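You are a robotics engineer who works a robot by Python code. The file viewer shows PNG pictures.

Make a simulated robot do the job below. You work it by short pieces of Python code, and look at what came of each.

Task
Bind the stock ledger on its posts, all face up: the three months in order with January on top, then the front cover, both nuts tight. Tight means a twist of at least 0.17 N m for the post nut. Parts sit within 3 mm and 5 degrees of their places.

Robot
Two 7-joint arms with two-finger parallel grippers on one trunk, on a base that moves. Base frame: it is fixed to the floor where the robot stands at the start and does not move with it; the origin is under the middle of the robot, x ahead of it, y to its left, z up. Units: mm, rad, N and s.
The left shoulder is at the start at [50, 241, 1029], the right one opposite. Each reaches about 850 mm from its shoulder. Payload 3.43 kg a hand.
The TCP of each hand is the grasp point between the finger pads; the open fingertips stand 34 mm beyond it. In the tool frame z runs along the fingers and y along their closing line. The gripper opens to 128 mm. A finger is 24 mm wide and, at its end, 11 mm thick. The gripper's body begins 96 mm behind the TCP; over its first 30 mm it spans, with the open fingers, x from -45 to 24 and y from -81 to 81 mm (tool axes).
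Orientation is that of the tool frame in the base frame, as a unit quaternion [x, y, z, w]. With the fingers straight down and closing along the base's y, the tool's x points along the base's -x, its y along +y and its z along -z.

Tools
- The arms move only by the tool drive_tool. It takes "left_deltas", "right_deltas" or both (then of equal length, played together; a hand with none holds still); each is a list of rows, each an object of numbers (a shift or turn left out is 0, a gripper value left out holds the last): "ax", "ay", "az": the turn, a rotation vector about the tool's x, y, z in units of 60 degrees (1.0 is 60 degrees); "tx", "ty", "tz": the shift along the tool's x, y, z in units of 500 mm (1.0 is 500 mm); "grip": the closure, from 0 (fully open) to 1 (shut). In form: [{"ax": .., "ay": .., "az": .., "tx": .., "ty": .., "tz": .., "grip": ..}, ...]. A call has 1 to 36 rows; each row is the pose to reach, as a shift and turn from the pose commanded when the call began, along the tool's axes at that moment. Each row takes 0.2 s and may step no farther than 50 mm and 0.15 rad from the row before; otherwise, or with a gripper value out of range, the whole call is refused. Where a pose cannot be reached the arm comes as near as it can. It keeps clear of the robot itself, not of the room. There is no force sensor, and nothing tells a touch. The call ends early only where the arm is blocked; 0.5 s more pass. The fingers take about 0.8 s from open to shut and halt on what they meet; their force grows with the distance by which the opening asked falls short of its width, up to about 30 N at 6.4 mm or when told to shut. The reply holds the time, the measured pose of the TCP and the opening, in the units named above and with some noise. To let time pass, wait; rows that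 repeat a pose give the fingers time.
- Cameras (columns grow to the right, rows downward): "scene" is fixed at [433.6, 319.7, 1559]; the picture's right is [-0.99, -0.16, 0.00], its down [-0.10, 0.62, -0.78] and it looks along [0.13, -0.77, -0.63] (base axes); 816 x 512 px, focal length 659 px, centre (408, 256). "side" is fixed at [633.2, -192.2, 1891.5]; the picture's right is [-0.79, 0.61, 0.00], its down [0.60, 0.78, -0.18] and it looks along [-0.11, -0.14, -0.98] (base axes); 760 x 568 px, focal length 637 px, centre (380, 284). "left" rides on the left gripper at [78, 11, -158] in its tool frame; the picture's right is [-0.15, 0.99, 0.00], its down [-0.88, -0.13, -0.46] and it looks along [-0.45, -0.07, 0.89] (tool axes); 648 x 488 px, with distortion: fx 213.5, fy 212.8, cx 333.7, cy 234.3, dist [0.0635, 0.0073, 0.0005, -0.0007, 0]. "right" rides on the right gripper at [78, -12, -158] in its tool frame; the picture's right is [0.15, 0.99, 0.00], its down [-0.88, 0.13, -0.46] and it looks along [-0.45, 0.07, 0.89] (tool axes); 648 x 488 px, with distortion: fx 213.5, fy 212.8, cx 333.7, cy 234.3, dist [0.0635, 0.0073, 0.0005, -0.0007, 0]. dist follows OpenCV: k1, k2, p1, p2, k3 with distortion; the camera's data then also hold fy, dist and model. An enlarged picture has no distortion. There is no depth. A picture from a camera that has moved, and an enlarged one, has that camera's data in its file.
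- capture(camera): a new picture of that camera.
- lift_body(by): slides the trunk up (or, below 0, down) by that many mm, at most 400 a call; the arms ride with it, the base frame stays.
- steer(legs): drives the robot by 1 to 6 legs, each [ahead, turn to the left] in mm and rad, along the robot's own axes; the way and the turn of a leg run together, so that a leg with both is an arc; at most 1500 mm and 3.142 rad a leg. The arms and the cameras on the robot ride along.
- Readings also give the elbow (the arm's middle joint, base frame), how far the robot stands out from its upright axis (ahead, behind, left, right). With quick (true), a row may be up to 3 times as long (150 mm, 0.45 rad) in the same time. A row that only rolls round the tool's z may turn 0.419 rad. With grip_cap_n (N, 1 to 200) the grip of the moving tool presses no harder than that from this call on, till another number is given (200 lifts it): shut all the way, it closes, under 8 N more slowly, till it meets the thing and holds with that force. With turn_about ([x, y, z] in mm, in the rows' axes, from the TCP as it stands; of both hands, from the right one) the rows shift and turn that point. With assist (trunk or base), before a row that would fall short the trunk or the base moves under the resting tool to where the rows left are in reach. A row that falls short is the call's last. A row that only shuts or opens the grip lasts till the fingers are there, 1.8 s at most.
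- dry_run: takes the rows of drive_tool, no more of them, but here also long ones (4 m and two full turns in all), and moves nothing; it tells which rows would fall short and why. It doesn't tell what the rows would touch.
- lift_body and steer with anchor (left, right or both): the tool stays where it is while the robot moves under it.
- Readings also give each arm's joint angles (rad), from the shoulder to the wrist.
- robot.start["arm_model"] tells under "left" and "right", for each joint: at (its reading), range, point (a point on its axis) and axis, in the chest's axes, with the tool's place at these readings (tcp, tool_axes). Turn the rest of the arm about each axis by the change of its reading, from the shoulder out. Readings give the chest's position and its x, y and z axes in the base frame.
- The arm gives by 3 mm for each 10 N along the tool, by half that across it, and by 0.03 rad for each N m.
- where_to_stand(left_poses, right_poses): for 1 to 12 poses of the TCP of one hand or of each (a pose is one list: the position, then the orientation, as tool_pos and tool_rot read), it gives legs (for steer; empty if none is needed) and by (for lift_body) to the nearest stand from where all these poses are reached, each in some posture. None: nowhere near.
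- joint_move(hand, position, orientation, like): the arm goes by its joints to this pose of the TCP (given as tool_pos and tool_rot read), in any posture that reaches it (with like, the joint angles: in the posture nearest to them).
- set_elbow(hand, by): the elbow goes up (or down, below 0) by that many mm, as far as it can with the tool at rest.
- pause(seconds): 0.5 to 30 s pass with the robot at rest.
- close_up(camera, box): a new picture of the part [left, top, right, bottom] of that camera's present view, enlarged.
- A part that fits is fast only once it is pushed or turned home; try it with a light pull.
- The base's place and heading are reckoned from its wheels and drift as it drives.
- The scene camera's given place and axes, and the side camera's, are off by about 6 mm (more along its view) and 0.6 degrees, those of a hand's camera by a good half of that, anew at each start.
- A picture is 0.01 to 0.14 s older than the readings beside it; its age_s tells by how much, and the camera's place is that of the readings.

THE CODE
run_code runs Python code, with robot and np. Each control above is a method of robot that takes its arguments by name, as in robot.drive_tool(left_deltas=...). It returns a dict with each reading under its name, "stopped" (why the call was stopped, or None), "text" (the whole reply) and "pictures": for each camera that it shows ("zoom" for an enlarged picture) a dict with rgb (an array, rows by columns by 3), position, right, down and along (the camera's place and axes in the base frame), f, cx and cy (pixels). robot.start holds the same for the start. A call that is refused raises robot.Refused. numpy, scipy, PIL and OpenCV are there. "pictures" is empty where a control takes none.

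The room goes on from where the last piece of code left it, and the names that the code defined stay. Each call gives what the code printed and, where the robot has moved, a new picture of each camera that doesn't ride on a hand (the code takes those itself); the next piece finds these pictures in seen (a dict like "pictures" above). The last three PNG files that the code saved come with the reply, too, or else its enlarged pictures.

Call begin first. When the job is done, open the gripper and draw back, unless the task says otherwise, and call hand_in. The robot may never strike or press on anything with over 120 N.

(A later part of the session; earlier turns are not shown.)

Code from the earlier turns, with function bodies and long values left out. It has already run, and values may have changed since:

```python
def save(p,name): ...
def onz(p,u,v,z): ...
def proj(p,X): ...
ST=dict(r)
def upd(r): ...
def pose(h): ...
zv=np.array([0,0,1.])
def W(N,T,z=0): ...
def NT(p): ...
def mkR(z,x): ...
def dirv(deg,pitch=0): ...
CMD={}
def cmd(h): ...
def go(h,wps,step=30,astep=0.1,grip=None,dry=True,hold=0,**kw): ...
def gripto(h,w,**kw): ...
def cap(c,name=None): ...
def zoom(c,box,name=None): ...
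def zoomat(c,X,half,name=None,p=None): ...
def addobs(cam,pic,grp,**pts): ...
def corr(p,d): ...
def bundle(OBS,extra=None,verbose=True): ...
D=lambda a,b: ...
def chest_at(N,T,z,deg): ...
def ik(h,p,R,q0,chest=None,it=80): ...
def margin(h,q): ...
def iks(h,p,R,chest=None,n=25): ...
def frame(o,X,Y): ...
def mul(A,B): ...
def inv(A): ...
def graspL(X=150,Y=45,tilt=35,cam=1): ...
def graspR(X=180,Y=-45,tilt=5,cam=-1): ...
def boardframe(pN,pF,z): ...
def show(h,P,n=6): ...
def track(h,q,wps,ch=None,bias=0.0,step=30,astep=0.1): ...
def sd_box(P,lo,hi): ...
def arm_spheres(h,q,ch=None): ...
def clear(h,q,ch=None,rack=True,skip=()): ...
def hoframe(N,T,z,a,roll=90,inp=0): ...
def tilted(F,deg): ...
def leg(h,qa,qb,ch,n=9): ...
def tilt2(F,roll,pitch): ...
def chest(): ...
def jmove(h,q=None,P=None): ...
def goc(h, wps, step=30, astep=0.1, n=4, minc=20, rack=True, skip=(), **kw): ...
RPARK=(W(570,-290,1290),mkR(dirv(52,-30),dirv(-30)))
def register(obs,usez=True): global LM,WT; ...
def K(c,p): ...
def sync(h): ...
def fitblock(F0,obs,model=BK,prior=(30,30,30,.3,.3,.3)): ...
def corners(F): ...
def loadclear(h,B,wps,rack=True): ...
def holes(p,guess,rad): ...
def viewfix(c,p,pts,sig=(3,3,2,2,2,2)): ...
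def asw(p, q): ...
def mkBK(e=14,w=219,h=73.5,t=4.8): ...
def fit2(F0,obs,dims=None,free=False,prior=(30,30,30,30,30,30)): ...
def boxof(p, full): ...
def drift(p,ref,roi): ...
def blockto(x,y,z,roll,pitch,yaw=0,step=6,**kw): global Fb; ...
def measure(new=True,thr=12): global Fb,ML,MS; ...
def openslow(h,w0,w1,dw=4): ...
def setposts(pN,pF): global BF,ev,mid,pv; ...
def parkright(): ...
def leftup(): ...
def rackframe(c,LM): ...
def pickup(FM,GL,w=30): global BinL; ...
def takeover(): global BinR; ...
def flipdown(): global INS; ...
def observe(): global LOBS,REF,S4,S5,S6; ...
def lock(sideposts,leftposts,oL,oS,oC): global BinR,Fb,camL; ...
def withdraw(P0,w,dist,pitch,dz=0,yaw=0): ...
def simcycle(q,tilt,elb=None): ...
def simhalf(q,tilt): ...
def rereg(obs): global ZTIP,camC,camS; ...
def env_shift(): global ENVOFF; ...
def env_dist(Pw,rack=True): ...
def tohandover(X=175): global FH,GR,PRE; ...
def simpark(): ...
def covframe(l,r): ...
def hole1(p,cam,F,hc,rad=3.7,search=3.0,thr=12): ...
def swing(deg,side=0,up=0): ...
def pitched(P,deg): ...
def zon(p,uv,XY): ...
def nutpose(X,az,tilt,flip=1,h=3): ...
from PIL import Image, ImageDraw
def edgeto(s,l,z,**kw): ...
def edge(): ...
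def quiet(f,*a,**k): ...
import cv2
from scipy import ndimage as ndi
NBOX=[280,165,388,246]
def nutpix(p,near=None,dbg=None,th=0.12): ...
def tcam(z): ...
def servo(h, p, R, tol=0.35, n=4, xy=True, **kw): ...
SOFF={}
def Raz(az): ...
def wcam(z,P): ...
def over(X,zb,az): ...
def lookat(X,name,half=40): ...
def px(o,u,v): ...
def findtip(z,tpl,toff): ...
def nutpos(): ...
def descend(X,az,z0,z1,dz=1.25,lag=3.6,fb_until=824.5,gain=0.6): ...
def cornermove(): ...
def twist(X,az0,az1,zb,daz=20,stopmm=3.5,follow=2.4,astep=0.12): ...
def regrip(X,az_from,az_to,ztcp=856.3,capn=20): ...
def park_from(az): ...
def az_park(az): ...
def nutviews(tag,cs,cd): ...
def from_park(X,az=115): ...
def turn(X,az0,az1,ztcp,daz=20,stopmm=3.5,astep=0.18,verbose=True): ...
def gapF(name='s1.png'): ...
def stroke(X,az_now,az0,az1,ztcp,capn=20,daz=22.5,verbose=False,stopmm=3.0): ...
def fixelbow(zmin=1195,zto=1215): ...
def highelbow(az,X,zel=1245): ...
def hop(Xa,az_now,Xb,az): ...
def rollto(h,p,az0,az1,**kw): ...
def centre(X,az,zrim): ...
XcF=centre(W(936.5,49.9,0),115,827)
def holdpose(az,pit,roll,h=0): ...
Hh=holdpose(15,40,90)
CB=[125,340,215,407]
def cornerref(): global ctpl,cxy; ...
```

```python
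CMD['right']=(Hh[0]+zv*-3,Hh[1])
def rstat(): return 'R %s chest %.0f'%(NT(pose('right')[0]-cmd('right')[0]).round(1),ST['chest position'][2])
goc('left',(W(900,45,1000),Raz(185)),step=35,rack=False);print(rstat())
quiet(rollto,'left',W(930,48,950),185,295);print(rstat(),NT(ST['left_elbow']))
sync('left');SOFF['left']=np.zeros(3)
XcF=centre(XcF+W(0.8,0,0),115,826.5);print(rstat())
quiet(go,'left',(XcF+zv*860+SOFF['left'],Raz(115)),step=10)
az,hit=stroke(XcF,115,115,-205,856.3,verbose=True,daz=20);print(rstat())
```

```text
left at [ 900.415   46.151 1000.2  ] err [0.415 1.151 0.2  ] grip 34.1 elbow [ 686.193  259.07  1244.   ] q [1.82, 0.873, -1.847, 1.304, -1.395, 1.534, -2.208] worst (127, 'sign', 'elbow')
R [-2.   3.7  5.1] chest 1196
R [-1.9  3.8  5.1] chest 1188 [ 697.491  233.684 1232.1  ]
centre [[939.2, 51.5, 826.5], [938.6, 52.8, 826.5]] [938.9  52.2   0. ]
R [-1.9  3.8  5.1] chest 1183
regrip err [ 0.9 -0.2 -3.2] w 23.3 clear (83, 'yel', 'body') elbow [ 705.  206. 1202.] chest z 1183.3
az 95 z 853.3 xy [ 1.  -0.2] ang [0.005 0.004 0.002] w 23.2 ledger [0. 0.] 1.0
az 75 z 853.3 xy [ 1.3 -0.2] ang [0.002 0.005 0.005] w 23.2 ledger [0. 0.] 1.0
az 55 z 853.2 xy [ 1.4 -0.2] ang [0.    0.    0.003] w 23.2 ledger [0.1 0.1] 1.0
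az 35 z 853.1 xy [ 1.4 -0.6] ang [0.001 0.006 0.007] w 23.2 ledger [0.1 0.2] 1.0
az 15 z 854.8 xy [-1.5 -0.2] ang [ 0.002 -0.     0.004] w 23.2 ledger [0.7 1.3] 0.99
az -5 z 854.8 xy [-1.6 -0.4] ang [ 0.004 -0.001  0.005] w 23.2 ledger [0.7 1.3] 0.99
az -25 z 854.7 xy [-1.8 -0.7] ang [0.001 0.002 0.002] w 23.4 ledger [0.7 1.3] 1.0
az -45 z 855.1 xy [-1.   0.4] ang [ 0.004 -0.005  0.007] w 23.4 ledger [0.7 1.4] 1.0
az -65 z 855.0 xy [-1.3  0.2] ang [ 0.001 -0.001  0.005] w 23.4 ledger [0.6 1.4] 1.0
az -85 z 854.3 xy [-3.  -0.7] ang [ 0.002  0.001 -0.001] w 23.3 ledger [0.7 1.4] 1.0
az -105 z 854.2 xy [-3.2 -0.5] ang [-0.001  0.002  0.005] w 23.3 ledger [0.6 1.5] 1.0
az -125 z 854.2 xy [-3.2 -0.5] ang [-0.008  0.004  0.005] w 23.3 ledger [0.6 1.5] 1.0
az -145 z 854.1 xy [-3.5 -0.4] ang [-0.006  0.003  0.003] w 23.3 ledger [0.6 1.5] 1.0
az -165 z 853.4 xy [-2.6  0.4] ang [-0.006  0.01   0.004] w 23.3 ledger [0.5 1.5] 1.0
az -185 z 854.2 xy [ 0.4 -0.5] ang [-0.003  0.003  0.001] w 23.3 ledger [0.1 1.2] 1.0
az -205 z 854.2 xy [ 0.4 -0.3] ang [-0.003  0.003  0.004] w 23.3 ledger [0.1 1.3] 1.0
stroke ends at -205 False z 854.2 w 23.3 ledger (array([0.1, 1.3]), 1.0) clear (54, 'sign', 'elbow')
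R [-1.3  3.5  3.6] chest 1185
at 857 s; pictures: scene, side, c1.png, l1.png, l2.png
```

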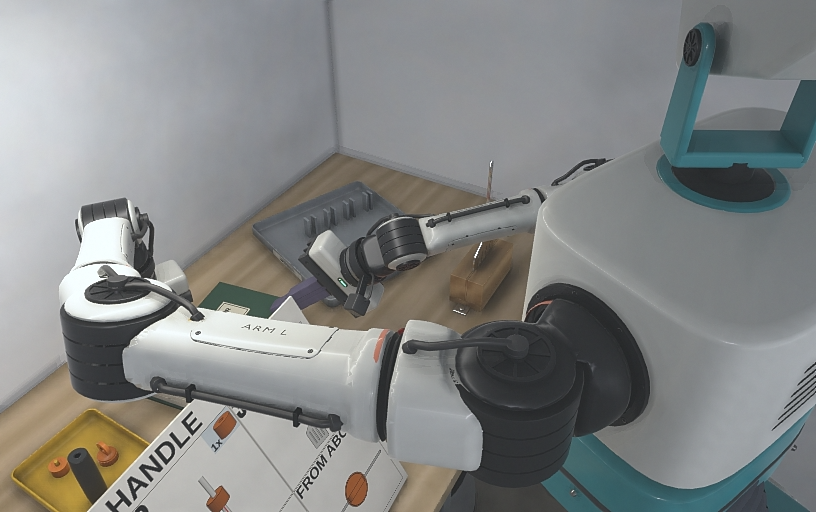

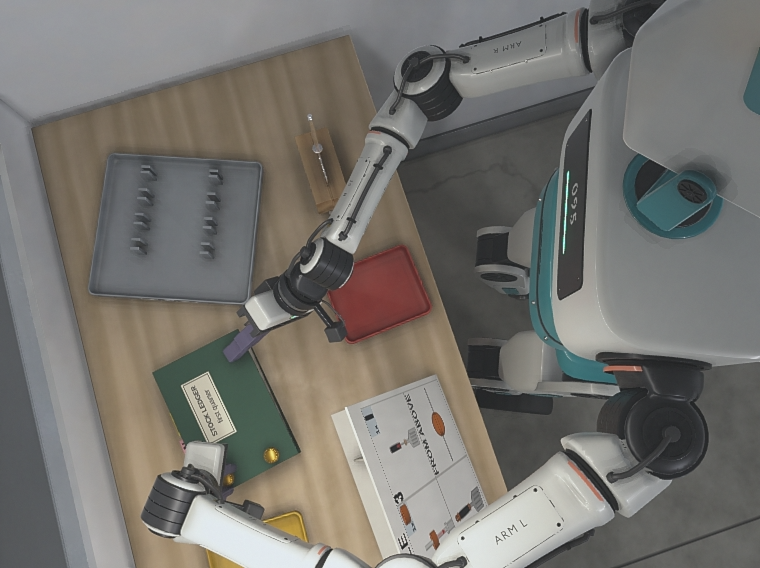

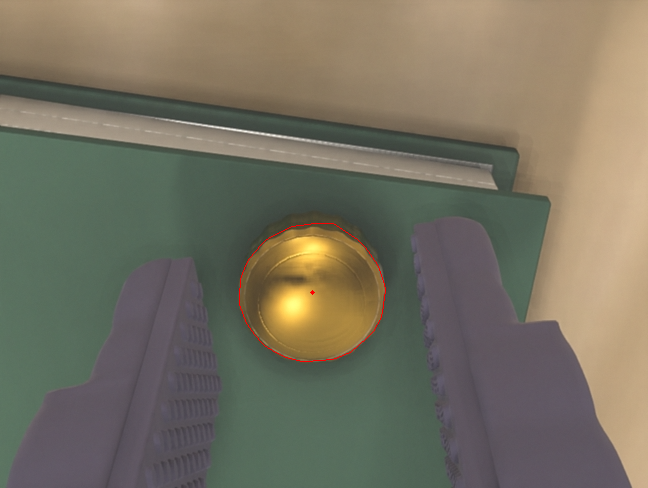

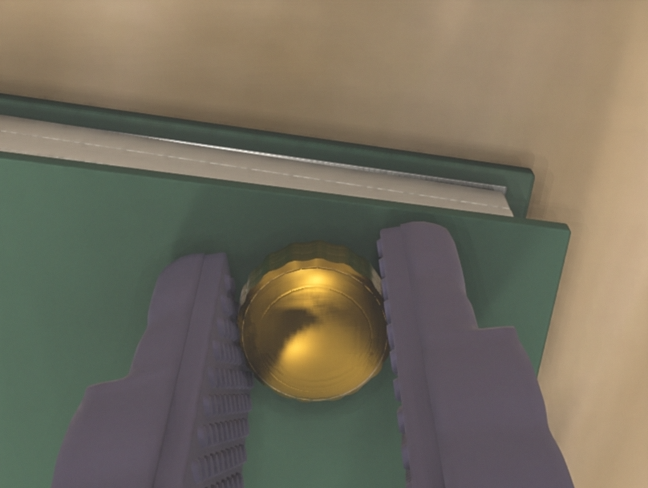

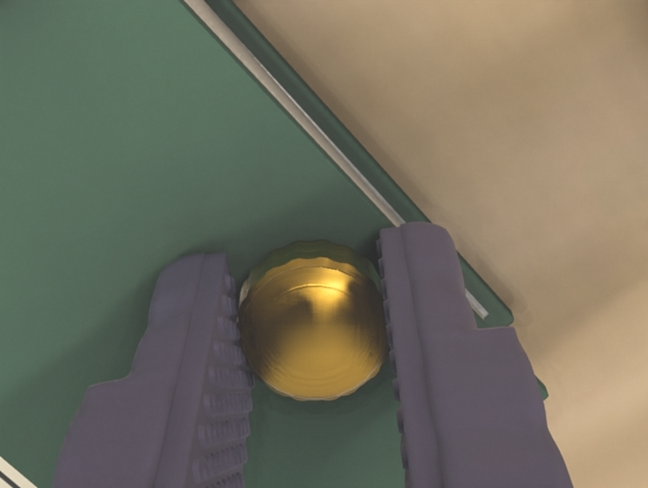

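```python
def servo3(X,z,az,n=4,tol=0.7):
    p=np.array([X[0],X[1],z]);R=Raz(az)
    for i in range(n):
        quiet(go,'left',(p+SOFF['left'],R),dry=False,step=10);e=pose('left')[0]-p
        if np.abs(e).max()<tol or i==n-1: break
        SOFF['left']=SOFF['left']-0.7*e
    return e
def take(X,az_now,az0,ztcp,capn=20):
    quiet(openslow,'left',26,34,4)
    quiet(rollto,'left',np.array([X[0],X[1],ztcp+3])+SOFF['left'],az_now,az0)
    e=servo3(X,ztcp,az0);a0=(Raz(az0).inv()*pose('left')[1]).as_rotvec()
    zoom('left',NBOX,'l0.png')
    quiet(gripto,'left',0,grip_cap_n=capn);upd(robot.pause(seconds=0.8))
    print('take err',NT(e).round(1),'ang',a0.round(3),'w',ST['left_grip_width'],'clear',clear('left',ST['left_joint angles'],None,False),rstat());quiet(cornerref)
LOG=[]
def tighten(X,az0,az1,ztcp,daz=10,base=0.004,lag=0.011):
    az=az0;hit=False
    while az>az1+1e-6:
        az=max(az1,az-daz);R=Raz(az);quiet(go,'left',(np.array([X[0],X[1],ztcp])+SOFF['left'],R),astep=0.06,dry=False)
        z=zoom('left',NBOX);n,Rn=pose('left');ea=(R.inv()*Rn).as_rotvec();cm,s=cornermove();LOG.append((az,z,ea,ST['left_grip_width']))
        print('az',az,'z',n[2].round(1),'xy',NT(n-X)[:2].round(1),'ang',ea.round(4),'w',ST['left_grip_width'],'ledger',cm,s)
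        hit=np.linalg.norm(cm)>3 or ea[2]<base-lag
        if hit: break
    save(z,'l1.png');return az,hit
SOFF['left']=SOFF['left']+zv*2
XcF=XcF+W(-1.0,0,0)
take(XcF,-205,115,856.0)
az,hit=tighten(XcF,115,-65,856.0);print(rstat())
```

```text
take err [-0.   0.5 -0.1] ang [ 0.001 -0.001  0.001] w 22.9 clear (85, 'sign', 'elbow') R [-1.5  3.5  3.6] chest 1186
az 105 z 857.1 xy [-0.3 -0.4] ang [-0.007  0.002 -0.003] w 22.9 ledger [0. 0.] 1.0
az 95 z 857.0 xy [-0.4 -0.5] ang [ 0.001  0.006 -0.001] w 22.9 ledger [0. 0.] 1.0
az 85 z 857.0 xy [-0.6 -0.4] ang [ 0.     0.    -0.002] w 22.9 ledger [ 0.1 -0. ] 1.0
az 75 z 857.2 xy [-0.8  0.3] ang [0.001 0.003 0.002] w 22.9 ledger [ 0.1 -0. ] 1.0
az 65 z 857.2 xy [-1.   0.3] ang [-0.001  0.002  0.   ] w 22.9 ledger [0.1 0. ] 1.0
az 55 z 857.2 xy [-1.   0.4] ang [ 0.004 -0.005 -0.002] w 22.9 ledger [ 0.1 -0. ] 1.0
az 45 z 857.1 xy [-1.2  0.5] ang [ 0.002 -0.002  0.003] w 22.9 ledger [ 0.1 -0. ] 1.0
az 35 z 857.1 xy [-1.3  0.5] ang [ 0.002  0.002 -0.003] w 22.9 ledger [ 0.1 -0.1] 1.0
az 25 z 857.1 xy [-1.3  0.6] ang [0.006 0.    0.001] w 22.9 ledger [ 0.1 -0.6] 1.0
az 15 z 856.2 xy [-0.5 -0.8] ang [ 0.006 -0.     0.002] w 22.9 ledger [ 0.1 -0.5] 1.0
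az 5 z 856.2 xy [-0.6 -0.7] ang [ 0.006 -0.001 -0.002] w 22.9 ledger [ 0.  -0.6] 1.0
az -5 z 856.2 xy [-0.5 -0.6] ang [ 0.007 -0.004 -0.001] w 22.9 ledger [ 0.  -0.6] 1.0
az -15 z 856.1 xy [-0.5 -0.5] ang [ 0.008 -0.002 -0.005] w 22.9 ledger [-0.  -0.7] 1.0
az -25 z 856.1 xy [-0.2 -0.4] ang [ 0.008 -0.007 -0.003] w 22.9 ledger [-0.  -0.7] 1.0
az -35 z 856.1 xy [-0.3 -0.2] ang [ 0.008 -0.002 -0.003] w 22.9 ledger [-0.  -0.7] 1.0
az -45 z 856.5 xy [0.3 0.3] ang [ 0.004 -0.009 -0.003] w 23.5 ledger [-0.1 -0.7] 1.0
az -55 z 856.5 xy [0.4 0.3] ang [ 0.004 -0.008 -0.002] w 23.5 ledger [-0.1 -0.8] 1.0
az -65 z 856.4 xy [0.6 0.2] ang [ 0.    -0.009 -0.001] w 23.5 ledger [-0.1 -0.8] 1.0
R [-1.6  3.   3.6] chest 1190
at 884 s; pictures: scene, side, l0.png, l1.png
```

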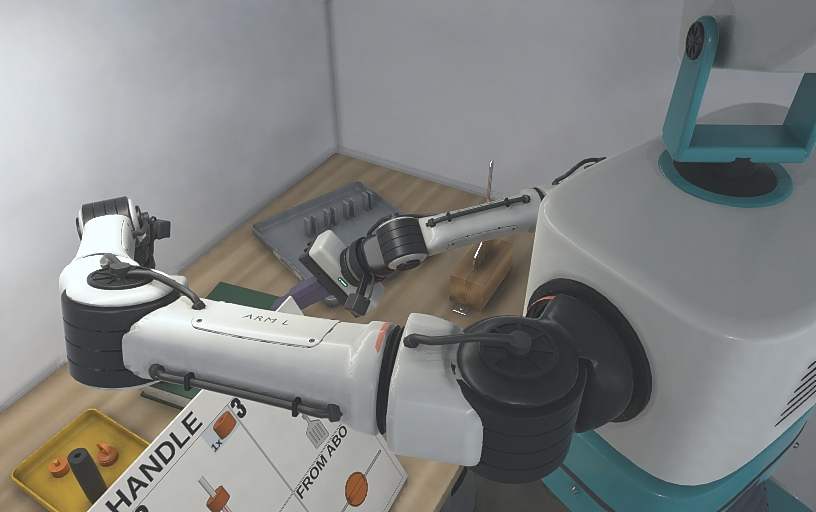

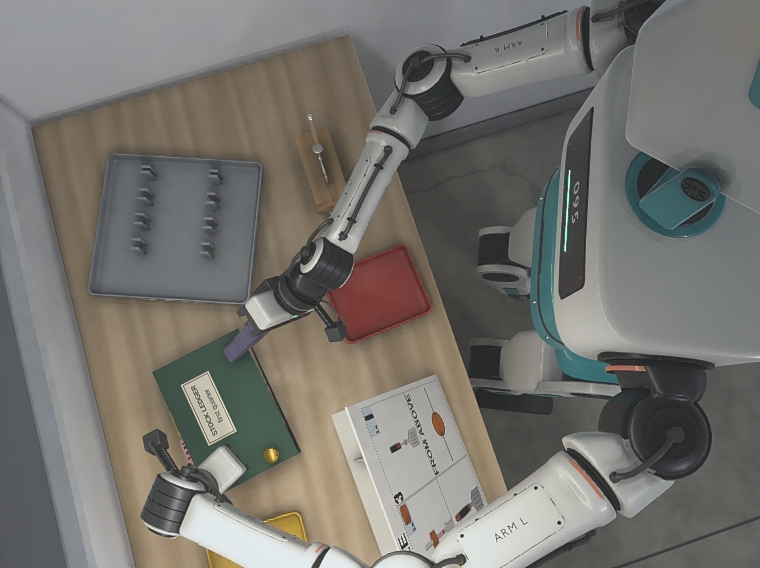

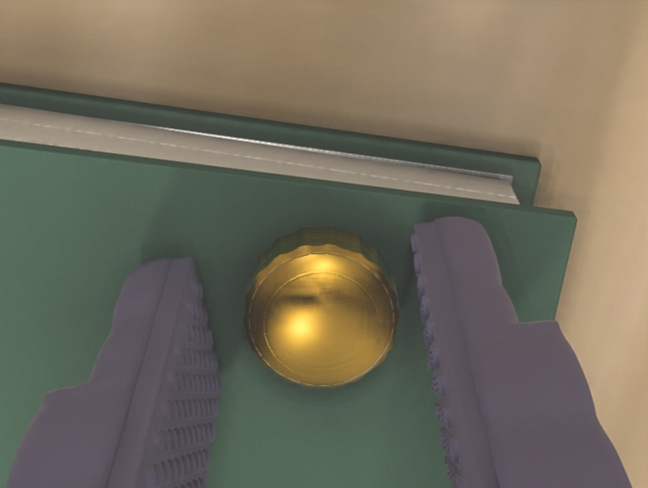

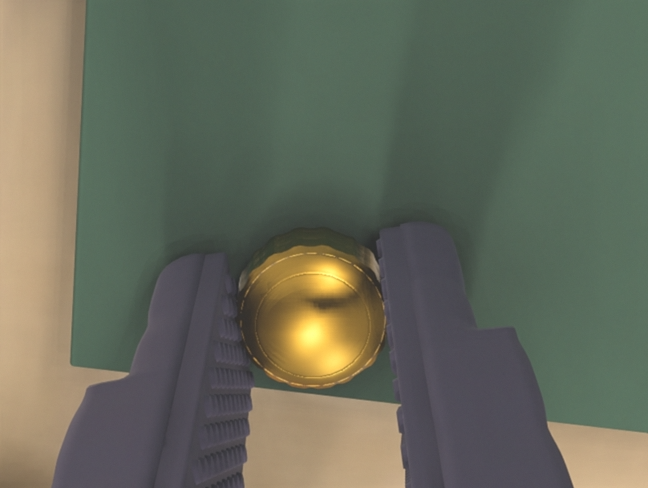

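```python
def montage(L,name,cols=6):
    ims=[]
    for az,z,ea,w in L:
        im=Image.fromarray(z['rgb'][215:405,220:410]).resize((285,285),Image.BICUBIC);ImageDraw.Draw(im).text((4,4),'%g w%.1f'%(az,w),fill='white');ims.append(np.array(im))
    while len(ims)%cols: ims.append(ims[0]*0)
    Image.fromarray(np.vstack([np.hstack(ims[i:i+cols]) for i in range(0,len(ims),cols)])).save(name)
montage(LOG,'m1.png')
zr=zoom('right',[370,0,450,60],'r1.png')
```

```text
at 884 s; pictures: m1.png, r1.png
```

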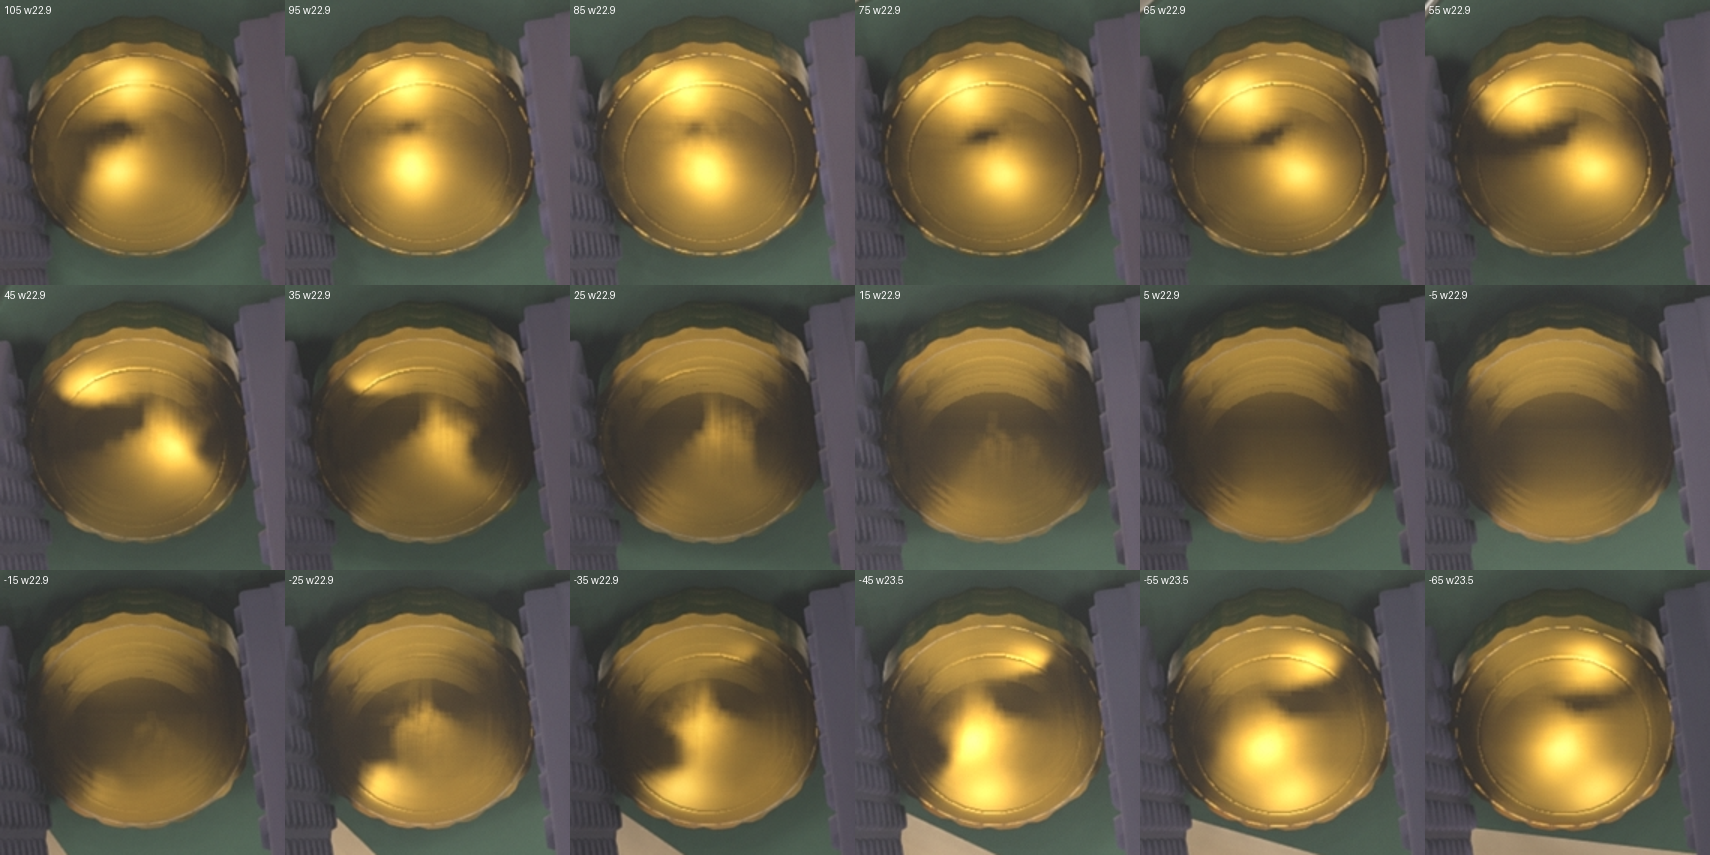

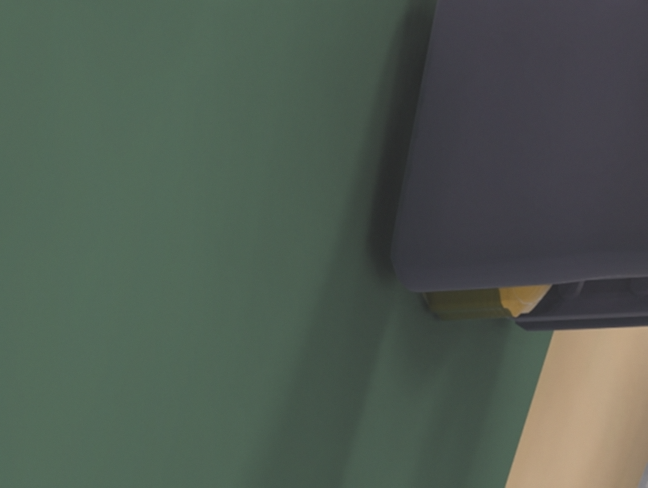

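```python
LOG=[]
az,hit=tighten(XcF,-65,-205,856.0,base=0.0,lag=0.0095);print(rstat());montage(LOG,'m1.png',5)
```

```text
az -75 z 856.4 xy [0.7 0.3] ang [-0.002 -0.007 -0.007] w 23.5 ledger [-0.1 -0.8] 1.0
az -85 z 856.0 xy [-0.1  0.1] ang [ 0.004 -0.005 -0.011] w 23.8 ledger [-0.1 -0.8] 1.0
R [-1.5  3.   3.7] chest 1190
at 886 s; pictures: scene, side, l1.png, m1.png
```

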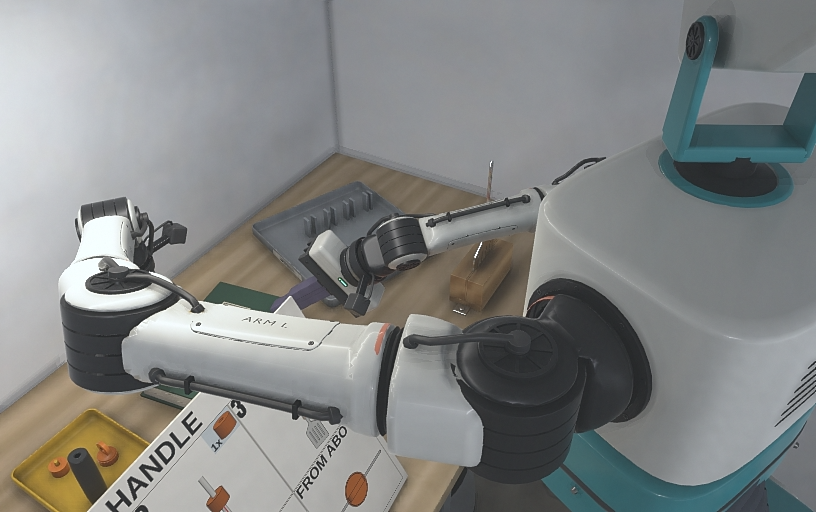

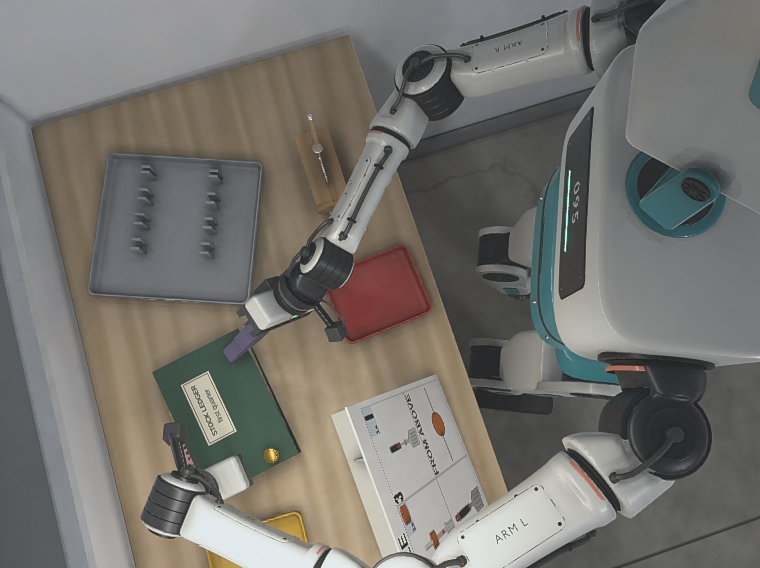

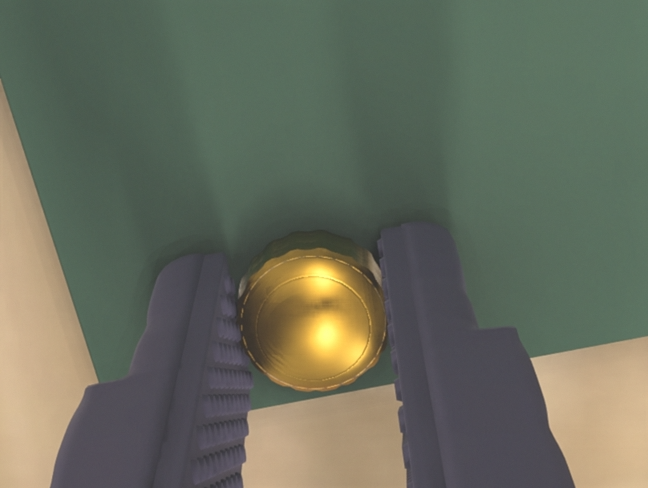

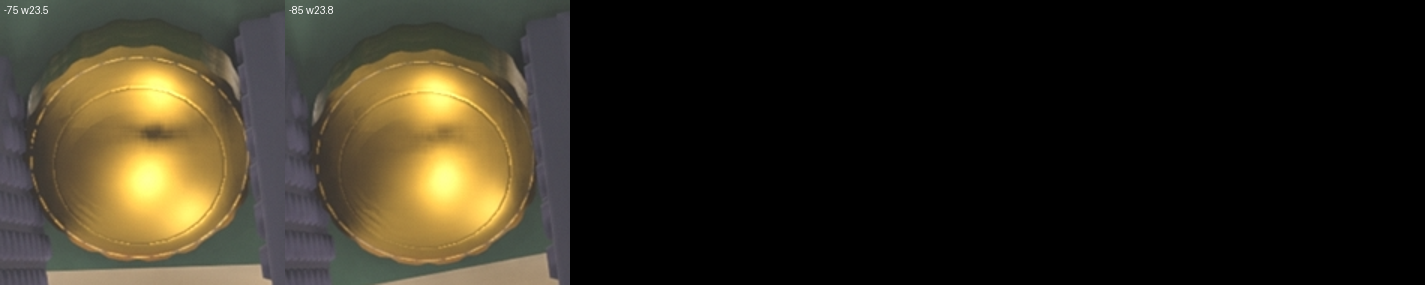

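```python
az,hit=tighten(XcF,-85,-106,856.0,daz=7,base=0.0,lag=0.0175);print(rstat());montage(LOG,'m1.png',5)
```

```text
az -92 z 856.0 xy [-0.1 -0.4] ang [ 0.004 -0.002 -0.006] w 23.9 ledger [-0.2 -0.7] 1.0
az -99 z 856.2 xy [-0.  -0.7] ang [-0.001 -0.005  0.001] w 24.1 ledger [-0.2 -0.7] 1.0
az -106 z 856.2 xy [-0.4  1. ] ang [-0.002 -0.001  0.002] w 23.8 ledger [-0.2 -0.7] 1.0
R [-1.5  3.   3.7] chest 1190
at 888 s; pictures: scene, side, l1.png, m1.png
```

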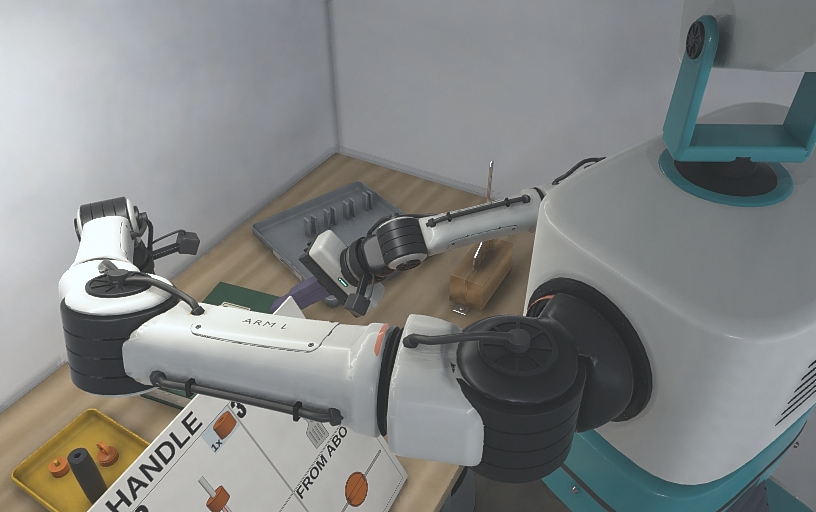

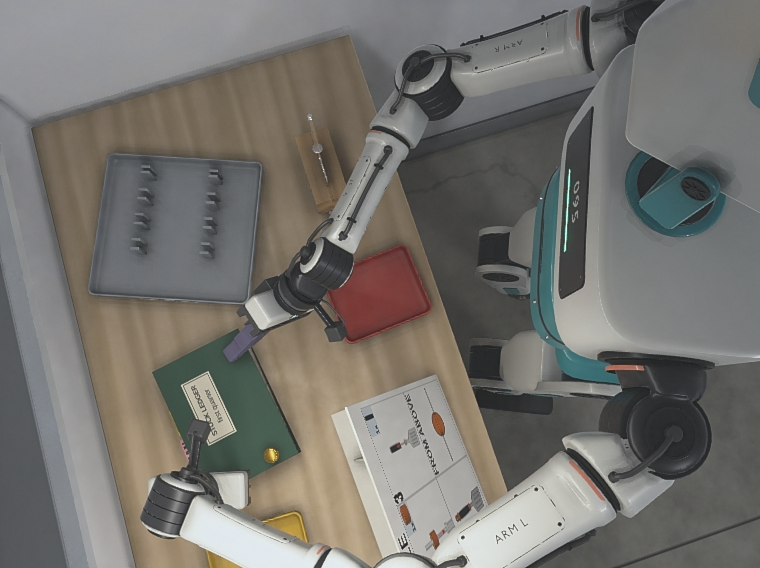

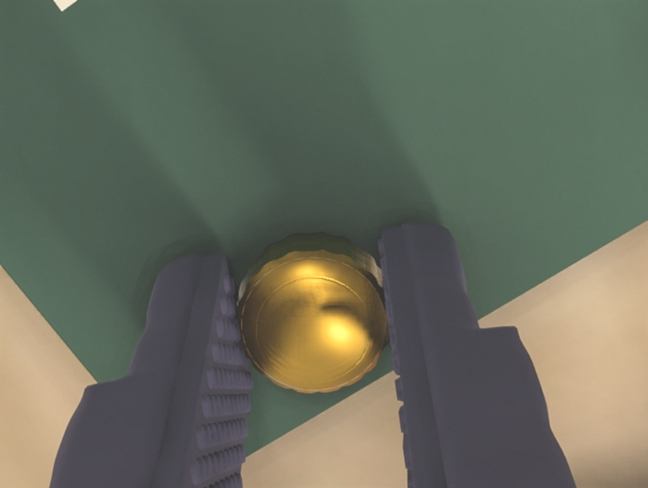

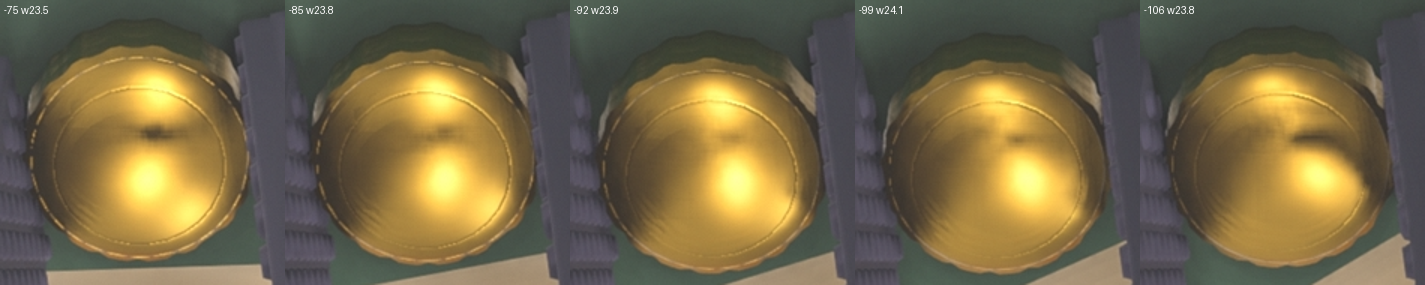

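```python
def rimprof(z,depth=29.5):
    w=tcam(z);im=z['rgb'].astype(np.float32);f=cv2.GaussianBlur((im[...,0]-im[...,1])*1.0+0.3*(im[...,0]-im[...,2]),(0,0),0.8)
    c,_=nutpix(z,th=0.2);C=onz(w,*c,depth)
    th=np.radians(np.r_[np.arange(-55,55,1.),np.arange(125,235,1.)]);rr=np.arange(9.8,13.6,0.05)
    for it in range(3):
        P=C+np.stack([np.outer(np.cos(th),rr),np.outer(np.sin(th),rr),np.zeros((len(th),len(rr)))],-1)
        uv=proj(w,P.reshape(-1,3));v=ndi.map_coordinates(f,[uv[:,1],uv[:,0]],order=1).reshape(len(th),-1)
        g=-np.gradient(ndi.gaussian_filter(v,(0.7,2)),axis=1);r_=rr[g.argmax(1)]
        A=np.stack([np.ones_like(th),np.cos(th),np.sin(th)],1);s=np.linalg.lstsq(A,r_,rcond=None)[0];C=C+np.array([s[1],s[2],0])
    res=np.clip(r_-A@s,-0.4,0.4);return th,res,C,s[0]
th,res,C,r0=rimprof(LOG[0][1]);print(C,r0,[(n,round(abs(np.mean(res*np.exp(-1j*n*th))),3)) for n in range(14,28)])
```

```text
[ 1.446 -0.088 29.5  ] 12.117272727272763 [(14, np.float64(0.021)), (15, np.float64(0.012)), (16, np.float64(0.045)), (17, np.float64(0.006)), (18, np.float64(0.07)), (19, np.float64(0.01)), (20, np.float64(0.012)), (21, np.float64(0.017)), (22, np.float64(0.023)), (23, np.float64(0.016)), (24, np.float64(0.016)), (25, np.float64(0.011)), (26, np.float64(0.02)), (27, np.float64(0.02))]
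at 888 s; pictures: none, as the robot has not moved
```

```python
def phase(z):
    th,res,C,r0=rimprof(z);a=np.mean(res*np.exp(1j*18*th));return np.degrees(np.angle(a))/18,abs(a),C
def phases(L):
    prev=None
    for az,z,ea,w in L:
        ph,amp,C=phase(z);s=''
        if prev is not None:
            d=prev[0]-az;dp=(ph-prev[1]+d/2+10)%20-10-d/2;s='hand +%.1f nut +%.1f'%(d,d+dp)
        print(az,'phase %.1f amp %.3f'%(ph,amp),C[:2].round(1),'lag',ea[2].round(4),w,s);prev=(az,ph)
phases(LOG)
```

```text
-75 phase -0.8 amp 0.070 [ 1.4 -0.1] lag -0.007 23.5 
-85 phase -3.0 amp 0.064 [ 1.  -0.1] lag -0.0112 23.8 hand +10.0 nut +7.8
-92 phase 9.8 amp 0.042 [-0.  -0.1] lag -0.0062 23.9 hand +7.0 nut +-0.3
-99 phase 1.6 amp 0.075 [-0.2 -0.2] lag 0.001 24.1 hand +7.0 nut +-1.2
-106 phase -4.9 amp 0.069 [ 0.7 -0.1] lag 0.0024 23.8 hand +7.0 nut +0.6
at 888 s; pictures: none, as the robot has not moved
```

```python
LOG=[]
take(XcF,-106,60,855.5,capn=200)
LOG.append((60,zoom('left',NBOX),(Raz(60).inv()*pose('left')[1]).as_rotvec(),ST['left_grip_width']))
az,hit=tighten(XcF,60,30,855.5,daz=3,base=0.0,lag=0.03);print(rstat());phases(LOG)
```

```text
take err [ 0.2 -0.1  0.3] ang [ 0.003 -0.001  0.005] w 23.2 clear (73, 'sign', 'elbow') R [-1.5  3.   3.6] chest 1194
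az 57 z 856.0 xy [-0.4  0.1] ang [ 0.001  0.003 -0.006] w 23.2 ledger [0. 0.] 1.0
az 54 z 856.0 xy [-0.3  0.1] ang [ 0.     0.    -0.006] w 23.2 ledger [0. 0.] 1.0
az 51 z 856.0 xy [-0.3  0.1] ang [ 0.002  0.001 -0.007] w 23.2 ledger [-0.  0.] 1.0
az 48 z 856.0 xy [-0.2  0.2] ang [ 0.002 -0.001 -0.009] w 23.2 ledger [-0.  0.] 1.0
az 45 z 856.0 xy [-0.2  0.2] ang [ 0.     0.    -0.002] w 23.2 ledger [-0.   0.1] 1.0
az 42 z 856.0 xy [-0.3  0.1] ang [ 0.     0.    -0.009] w 23.2 ledger [-0.   0.1] 1.0
az 39 z 856.0 xy [-0.3  0.1] ang [ 0.     0.    -0.004] w 23.2 ledger [-0.   0.1] 1.0
az 36 z 856.0 xy [-0.2  0.2] ang [ 0.002  0.002 -0.006] w 23.2 ledger [-0.  0.] 1.0
az 33 z 856.0 xy [-0.2  0.2] ang [ 0.002  0.002 -0.008] w 23.2 ledger [-0.  0.] 1.0
az 30 z 855.9 xy [-0.3  0. ] ang [-0.     0.004 -0.004] w 23.2 ledger [-0.  0.] 1.0
R [-1.5  3.1  3.7] chest 1194
60 phase 0.6 amp 0.061 [1.4 0.2] lag -0.0035 23.2 
57 phase 0.5 amp 0.062 [1.4 0.2] lag -0.0065 23.2 hand +3.0 nut +2.9
54 phase 1.0 amp 0.061 [1.4 0.1] lag -0.0063 23.2 hand +3.0 nut +3.4
51 phase 1.2 amp 0.059 [1.4 0. ] lag -0.0068 23.2 hand +3.0 nut +3.2
48 phase 1.0 amp 0.059 [ 1.4 -0. ] lag -0.0091 23.2 hand +3.0 nut +2.8
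45 phase 1.2 amp 0.061 [1.4 0. ] lag -0.0018 23.2 hand +3.0 nut +3.2
42 phase 1.0 amp 0.064 [ 1.4 -0. ] lag -0.0091 23.2 hand +3.0 nut +2.7
39 phase 0.7 amp 0.065 [1.4 0. ] lag -0.0045 23.2 hand +3.0 nut +2.7
36 phase 0.8 amp 0.066 [1.4 0. ] lag -0.0062 23.2 hand +3.0 nut +3.1
33 phase 0.8 amp 0.067 [1.4 0. ] lag -0.008 23.2 hand +3.0 nut +3.0
30 phase 0.8 amp 0.066 [1.4 0. ] lag -0.0041 23.2 hand +3.0 nut +3.0
at 902 s; pictures: scene, side, l0.png, l1.png
```

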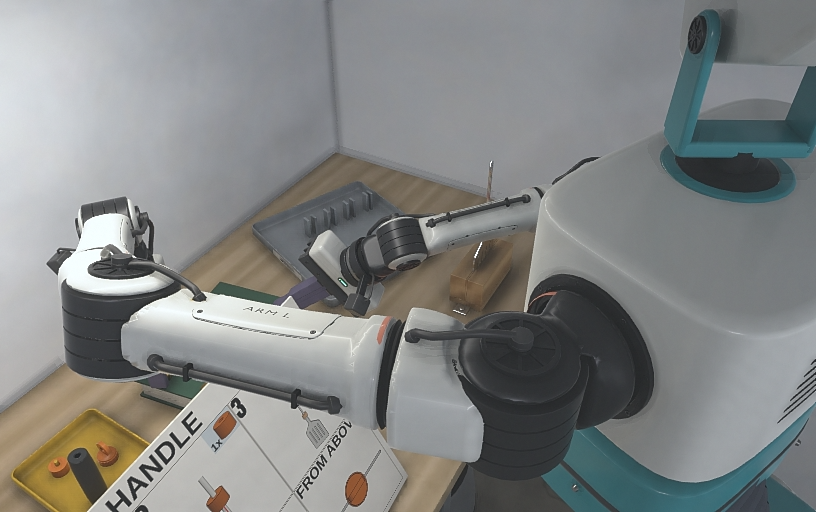

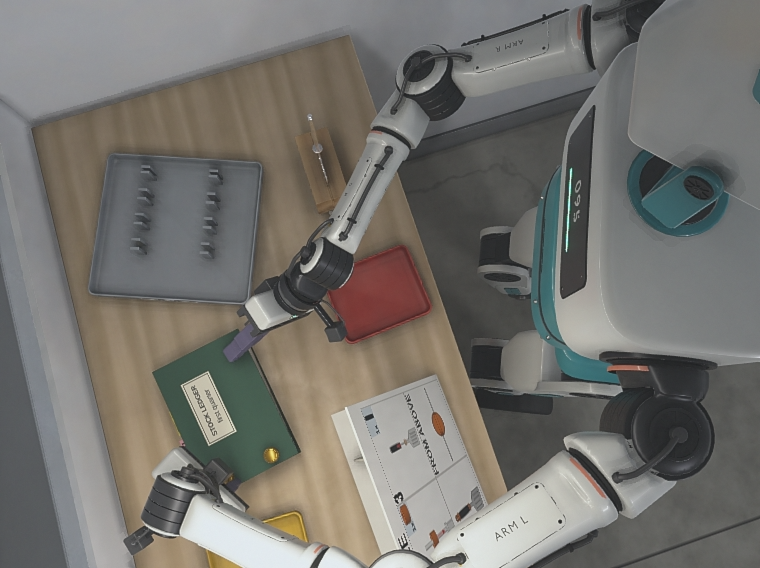

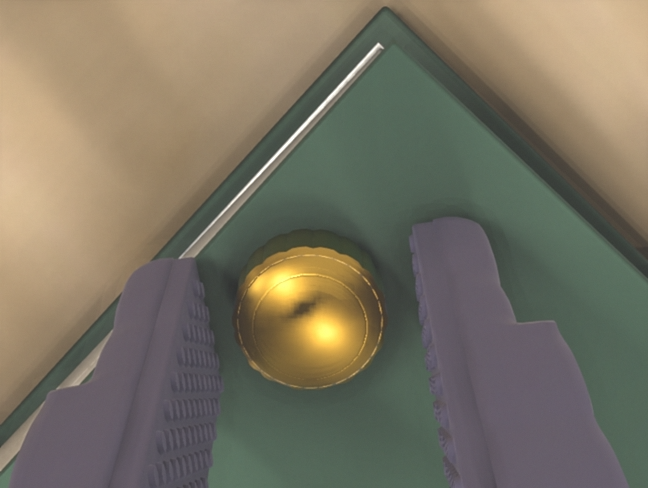

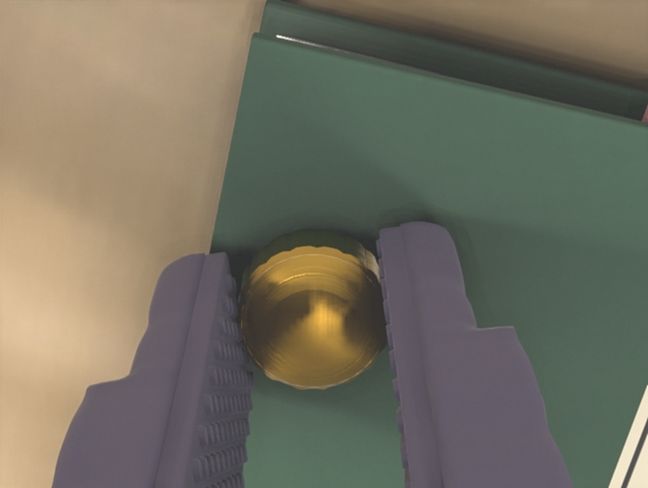

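```python
def finish(X,az0,az1,ztcp,daz=6,nslip=3,maxlag=0.018):
    az=az0;prev=phase(zoom('left',NBOX))[0];tot=0;sl=0;lags=[]
    while az>az1+1e-6:
        az=az-daz;R=Raz(az);quiet(go,'left',(np.array([X[0],X[1],ztcp])+SOFF['left'],R),astep=0.06,dry=False)
        z=zoom('left',NBOX);n,Rn=pose('left');ea=(R.inv()*Rn).as_rotvec();cm,s=cornermove();ph,amp,C=phase(z)
        dp=(ph-prev+daz/2+10)%20-10-daz/2;prev=ph;tot+=daz+dp;lags.append(ea[2]);LOG.append((az,z,ea,ST['left_grip_width']))
        print('az %g z %.1f lag %.4f w %.1f nut +%.1f total %.0f amp %.2f'%(az,n[2],ea[2],ST['left_grip_width'],daz+dp,tot,amp),C[:2].round(1),'ledger',cm)
        sl=sl+1 if daz+dp<daz*0.35 else 0
        if sl>=nslip or np.linalg.norm(cm)>3 or np.mean(lags[-3:])<-maxlag: break
    save(z,'l1.png');return az
LOG=[]
az=finish(XcF,30,-150,855.5);print(rstat(),clear('left',ST['left_joint angles'],None,False))
```

```text
az 24 z 855.9 lag -0.0106 w 23.2 nut +5.8 total 6 amp 0.07 [1.4 0. ] ledger [-0.  0.]
az 18 z 855.9 lag -0.0093 w 23.6 nut +1.1 total 7 amp 0.05 [1.4 0. ] ledger [-0.  0.]
az 12 z 855.8 lag -0.0059 w 24.3 nut +-0.9 total 6 amp 0.05 [1.2 0. ] ledger [-0.1 -0. ]
az 6 z 855.9 lag 0.0038 w 24.2 nut +-0.6 total 5 amp 0.07 [1.1 0. ] ledger [-0.1 -0. ]
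R [-1.5  3.1  3.6] chest 1194 (66, 'sign', 'elbow')
at 905 s; pictures: scene, side, l1.png
```

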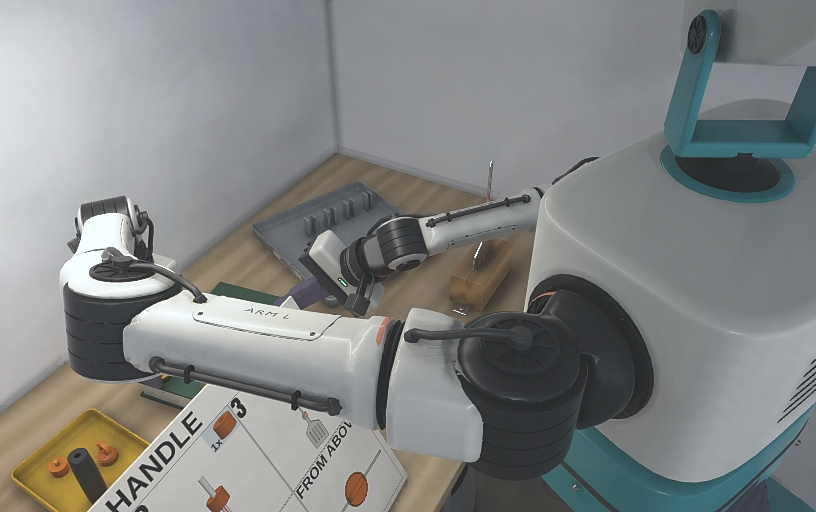

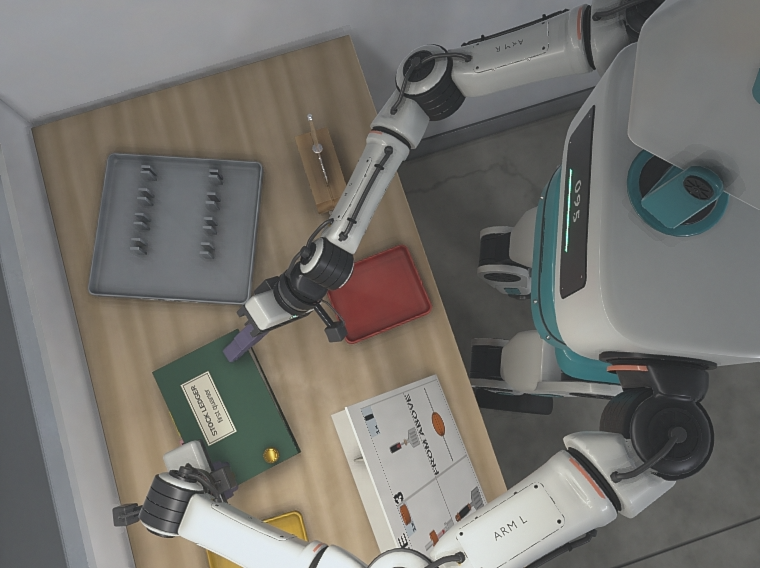

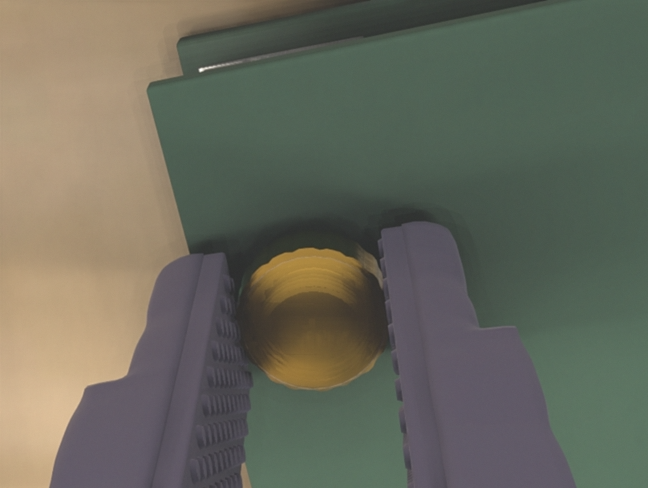

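```python
quiet(openslow,'left',26,34,4)
quiet(rollto,'left',XcF+zv*858.5+SOFF['left'],az,66)
b=[]
for a in np.arange(60,-1,-6):
    R=Raz(a);quiet(go,'left',(XcF+zv*858.5+SOFF['left'],R),astep=0.06,dry=False);zoom('left',NBOX);b.append((R.inv()*pose('left')[1]).as_rotvec()[2])
print(np.round(b,4),np.mean(b),np.std(b))
az=0
take(XcF,az,50,855.0,capn=200)
az=finish(XcF,50,-60,855.0,daz=5,nslip=4);print(rstat())
```

```text
[ 0.001 -0.     0.005  0.001  0.006  0.004 -0.003  0.003  0.004  0.004  0.   ] 0.002302355021008658 0.0024977654642622323
take err [-0.3  0.2 -0.6] ang [ 0.004 -0.001  0.001] w 23.6 clear (62, 'sign', 'elbow') R [-1.4  3.2  3.7] chest 1194
az 45 z 855.3 lag -0.0038 w 23.7 nut +1.8 total 2 amp 0.06 [ 1.8 -0.2] ledger [ 0. -0.]
az 40 z 855.4 lag -0.0032 w 23.7 nut +1.3 total 3 amp 0.06 [1.4 0. ] ledger [ 0. -0.]
az 35 z 855.3 lag -0.0014 w 23.1 nut +-1.0 total 2 amp 0.04 [1.8 0. ] ledger [ 0. -0.]
az 30 z 855.3 lag -0.0082 w 23.3 nut +-0.2 total 2 amp 0.06 [ 1.5 -0.1] ledger [ 0. -0.]
az 25 z 855.5 lag -0.0111 w 23.2 nut +1.8 total 4 amp 0.07 [ 1.8 -0. ] ledger [-0.  -0.2]
az 20 z 855.4 lag -0.0124 w 23.2 nut +4.1 total 8 amp 0.07 [ 1.9 -0. ] ledger [-0.1 -0.3]
az 15 z 855.4 lag -0.0056 w 23.2 nut +4.6 total 12 amp 0.07 [1.8 0. ] ledger [-0.2 -0.2]
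az 10 z 855.4 lag -0.0088 w 23.2 nut +4.7 total 17 amp 0.07 [1.8 0. ] ledger [-0.2 -0.2]
az 5 z 855.4 lag -0.0055 w 23.2 nut +5.2 total 22 amp 0.07 [1.8 0. ] ledger [-0.2 -0.2]
az 0 z 855.5 lag -0.0078 w 23.3 nut +4.5 total 27 amp 0.07 [1.8 0.1] ledger [-0.2 -0.1]
az -5 z 855.5 lag -0.0139 w 23.2 nut +4.1 total 31 amp 0.07 [1.7 0.1] ledger [-0.2 -0.1]
az -10 z 855.5 lag -0.0085 w 23.7 nut +0.7 total 31 amp 0.06 [1.5 0. ] ledger [-0.3 -0.1]
az -15 z 855.1 lag -0.0065 w 23.7 nut +-0.1 total 31 amp 0.05 [1.4 0.1] ledger [-0.3 -0.2]
az -20 z 854.9 lag -0.0033 w 23.6 nut +-1.1 total 30 amp 0.06 [1. 0.] ledger [-0.3 -0.2]
az -25 z 854.9 lag -0.0044 w 23.7 nut +0.2 total 30 amp 0.08 [1.9 0. ] ledger [-0.3 -0.2]
R [-1.2  3.2  3.7] chest 1194
at 933 s; pictures: scene, side, l0.png, l1.png
```

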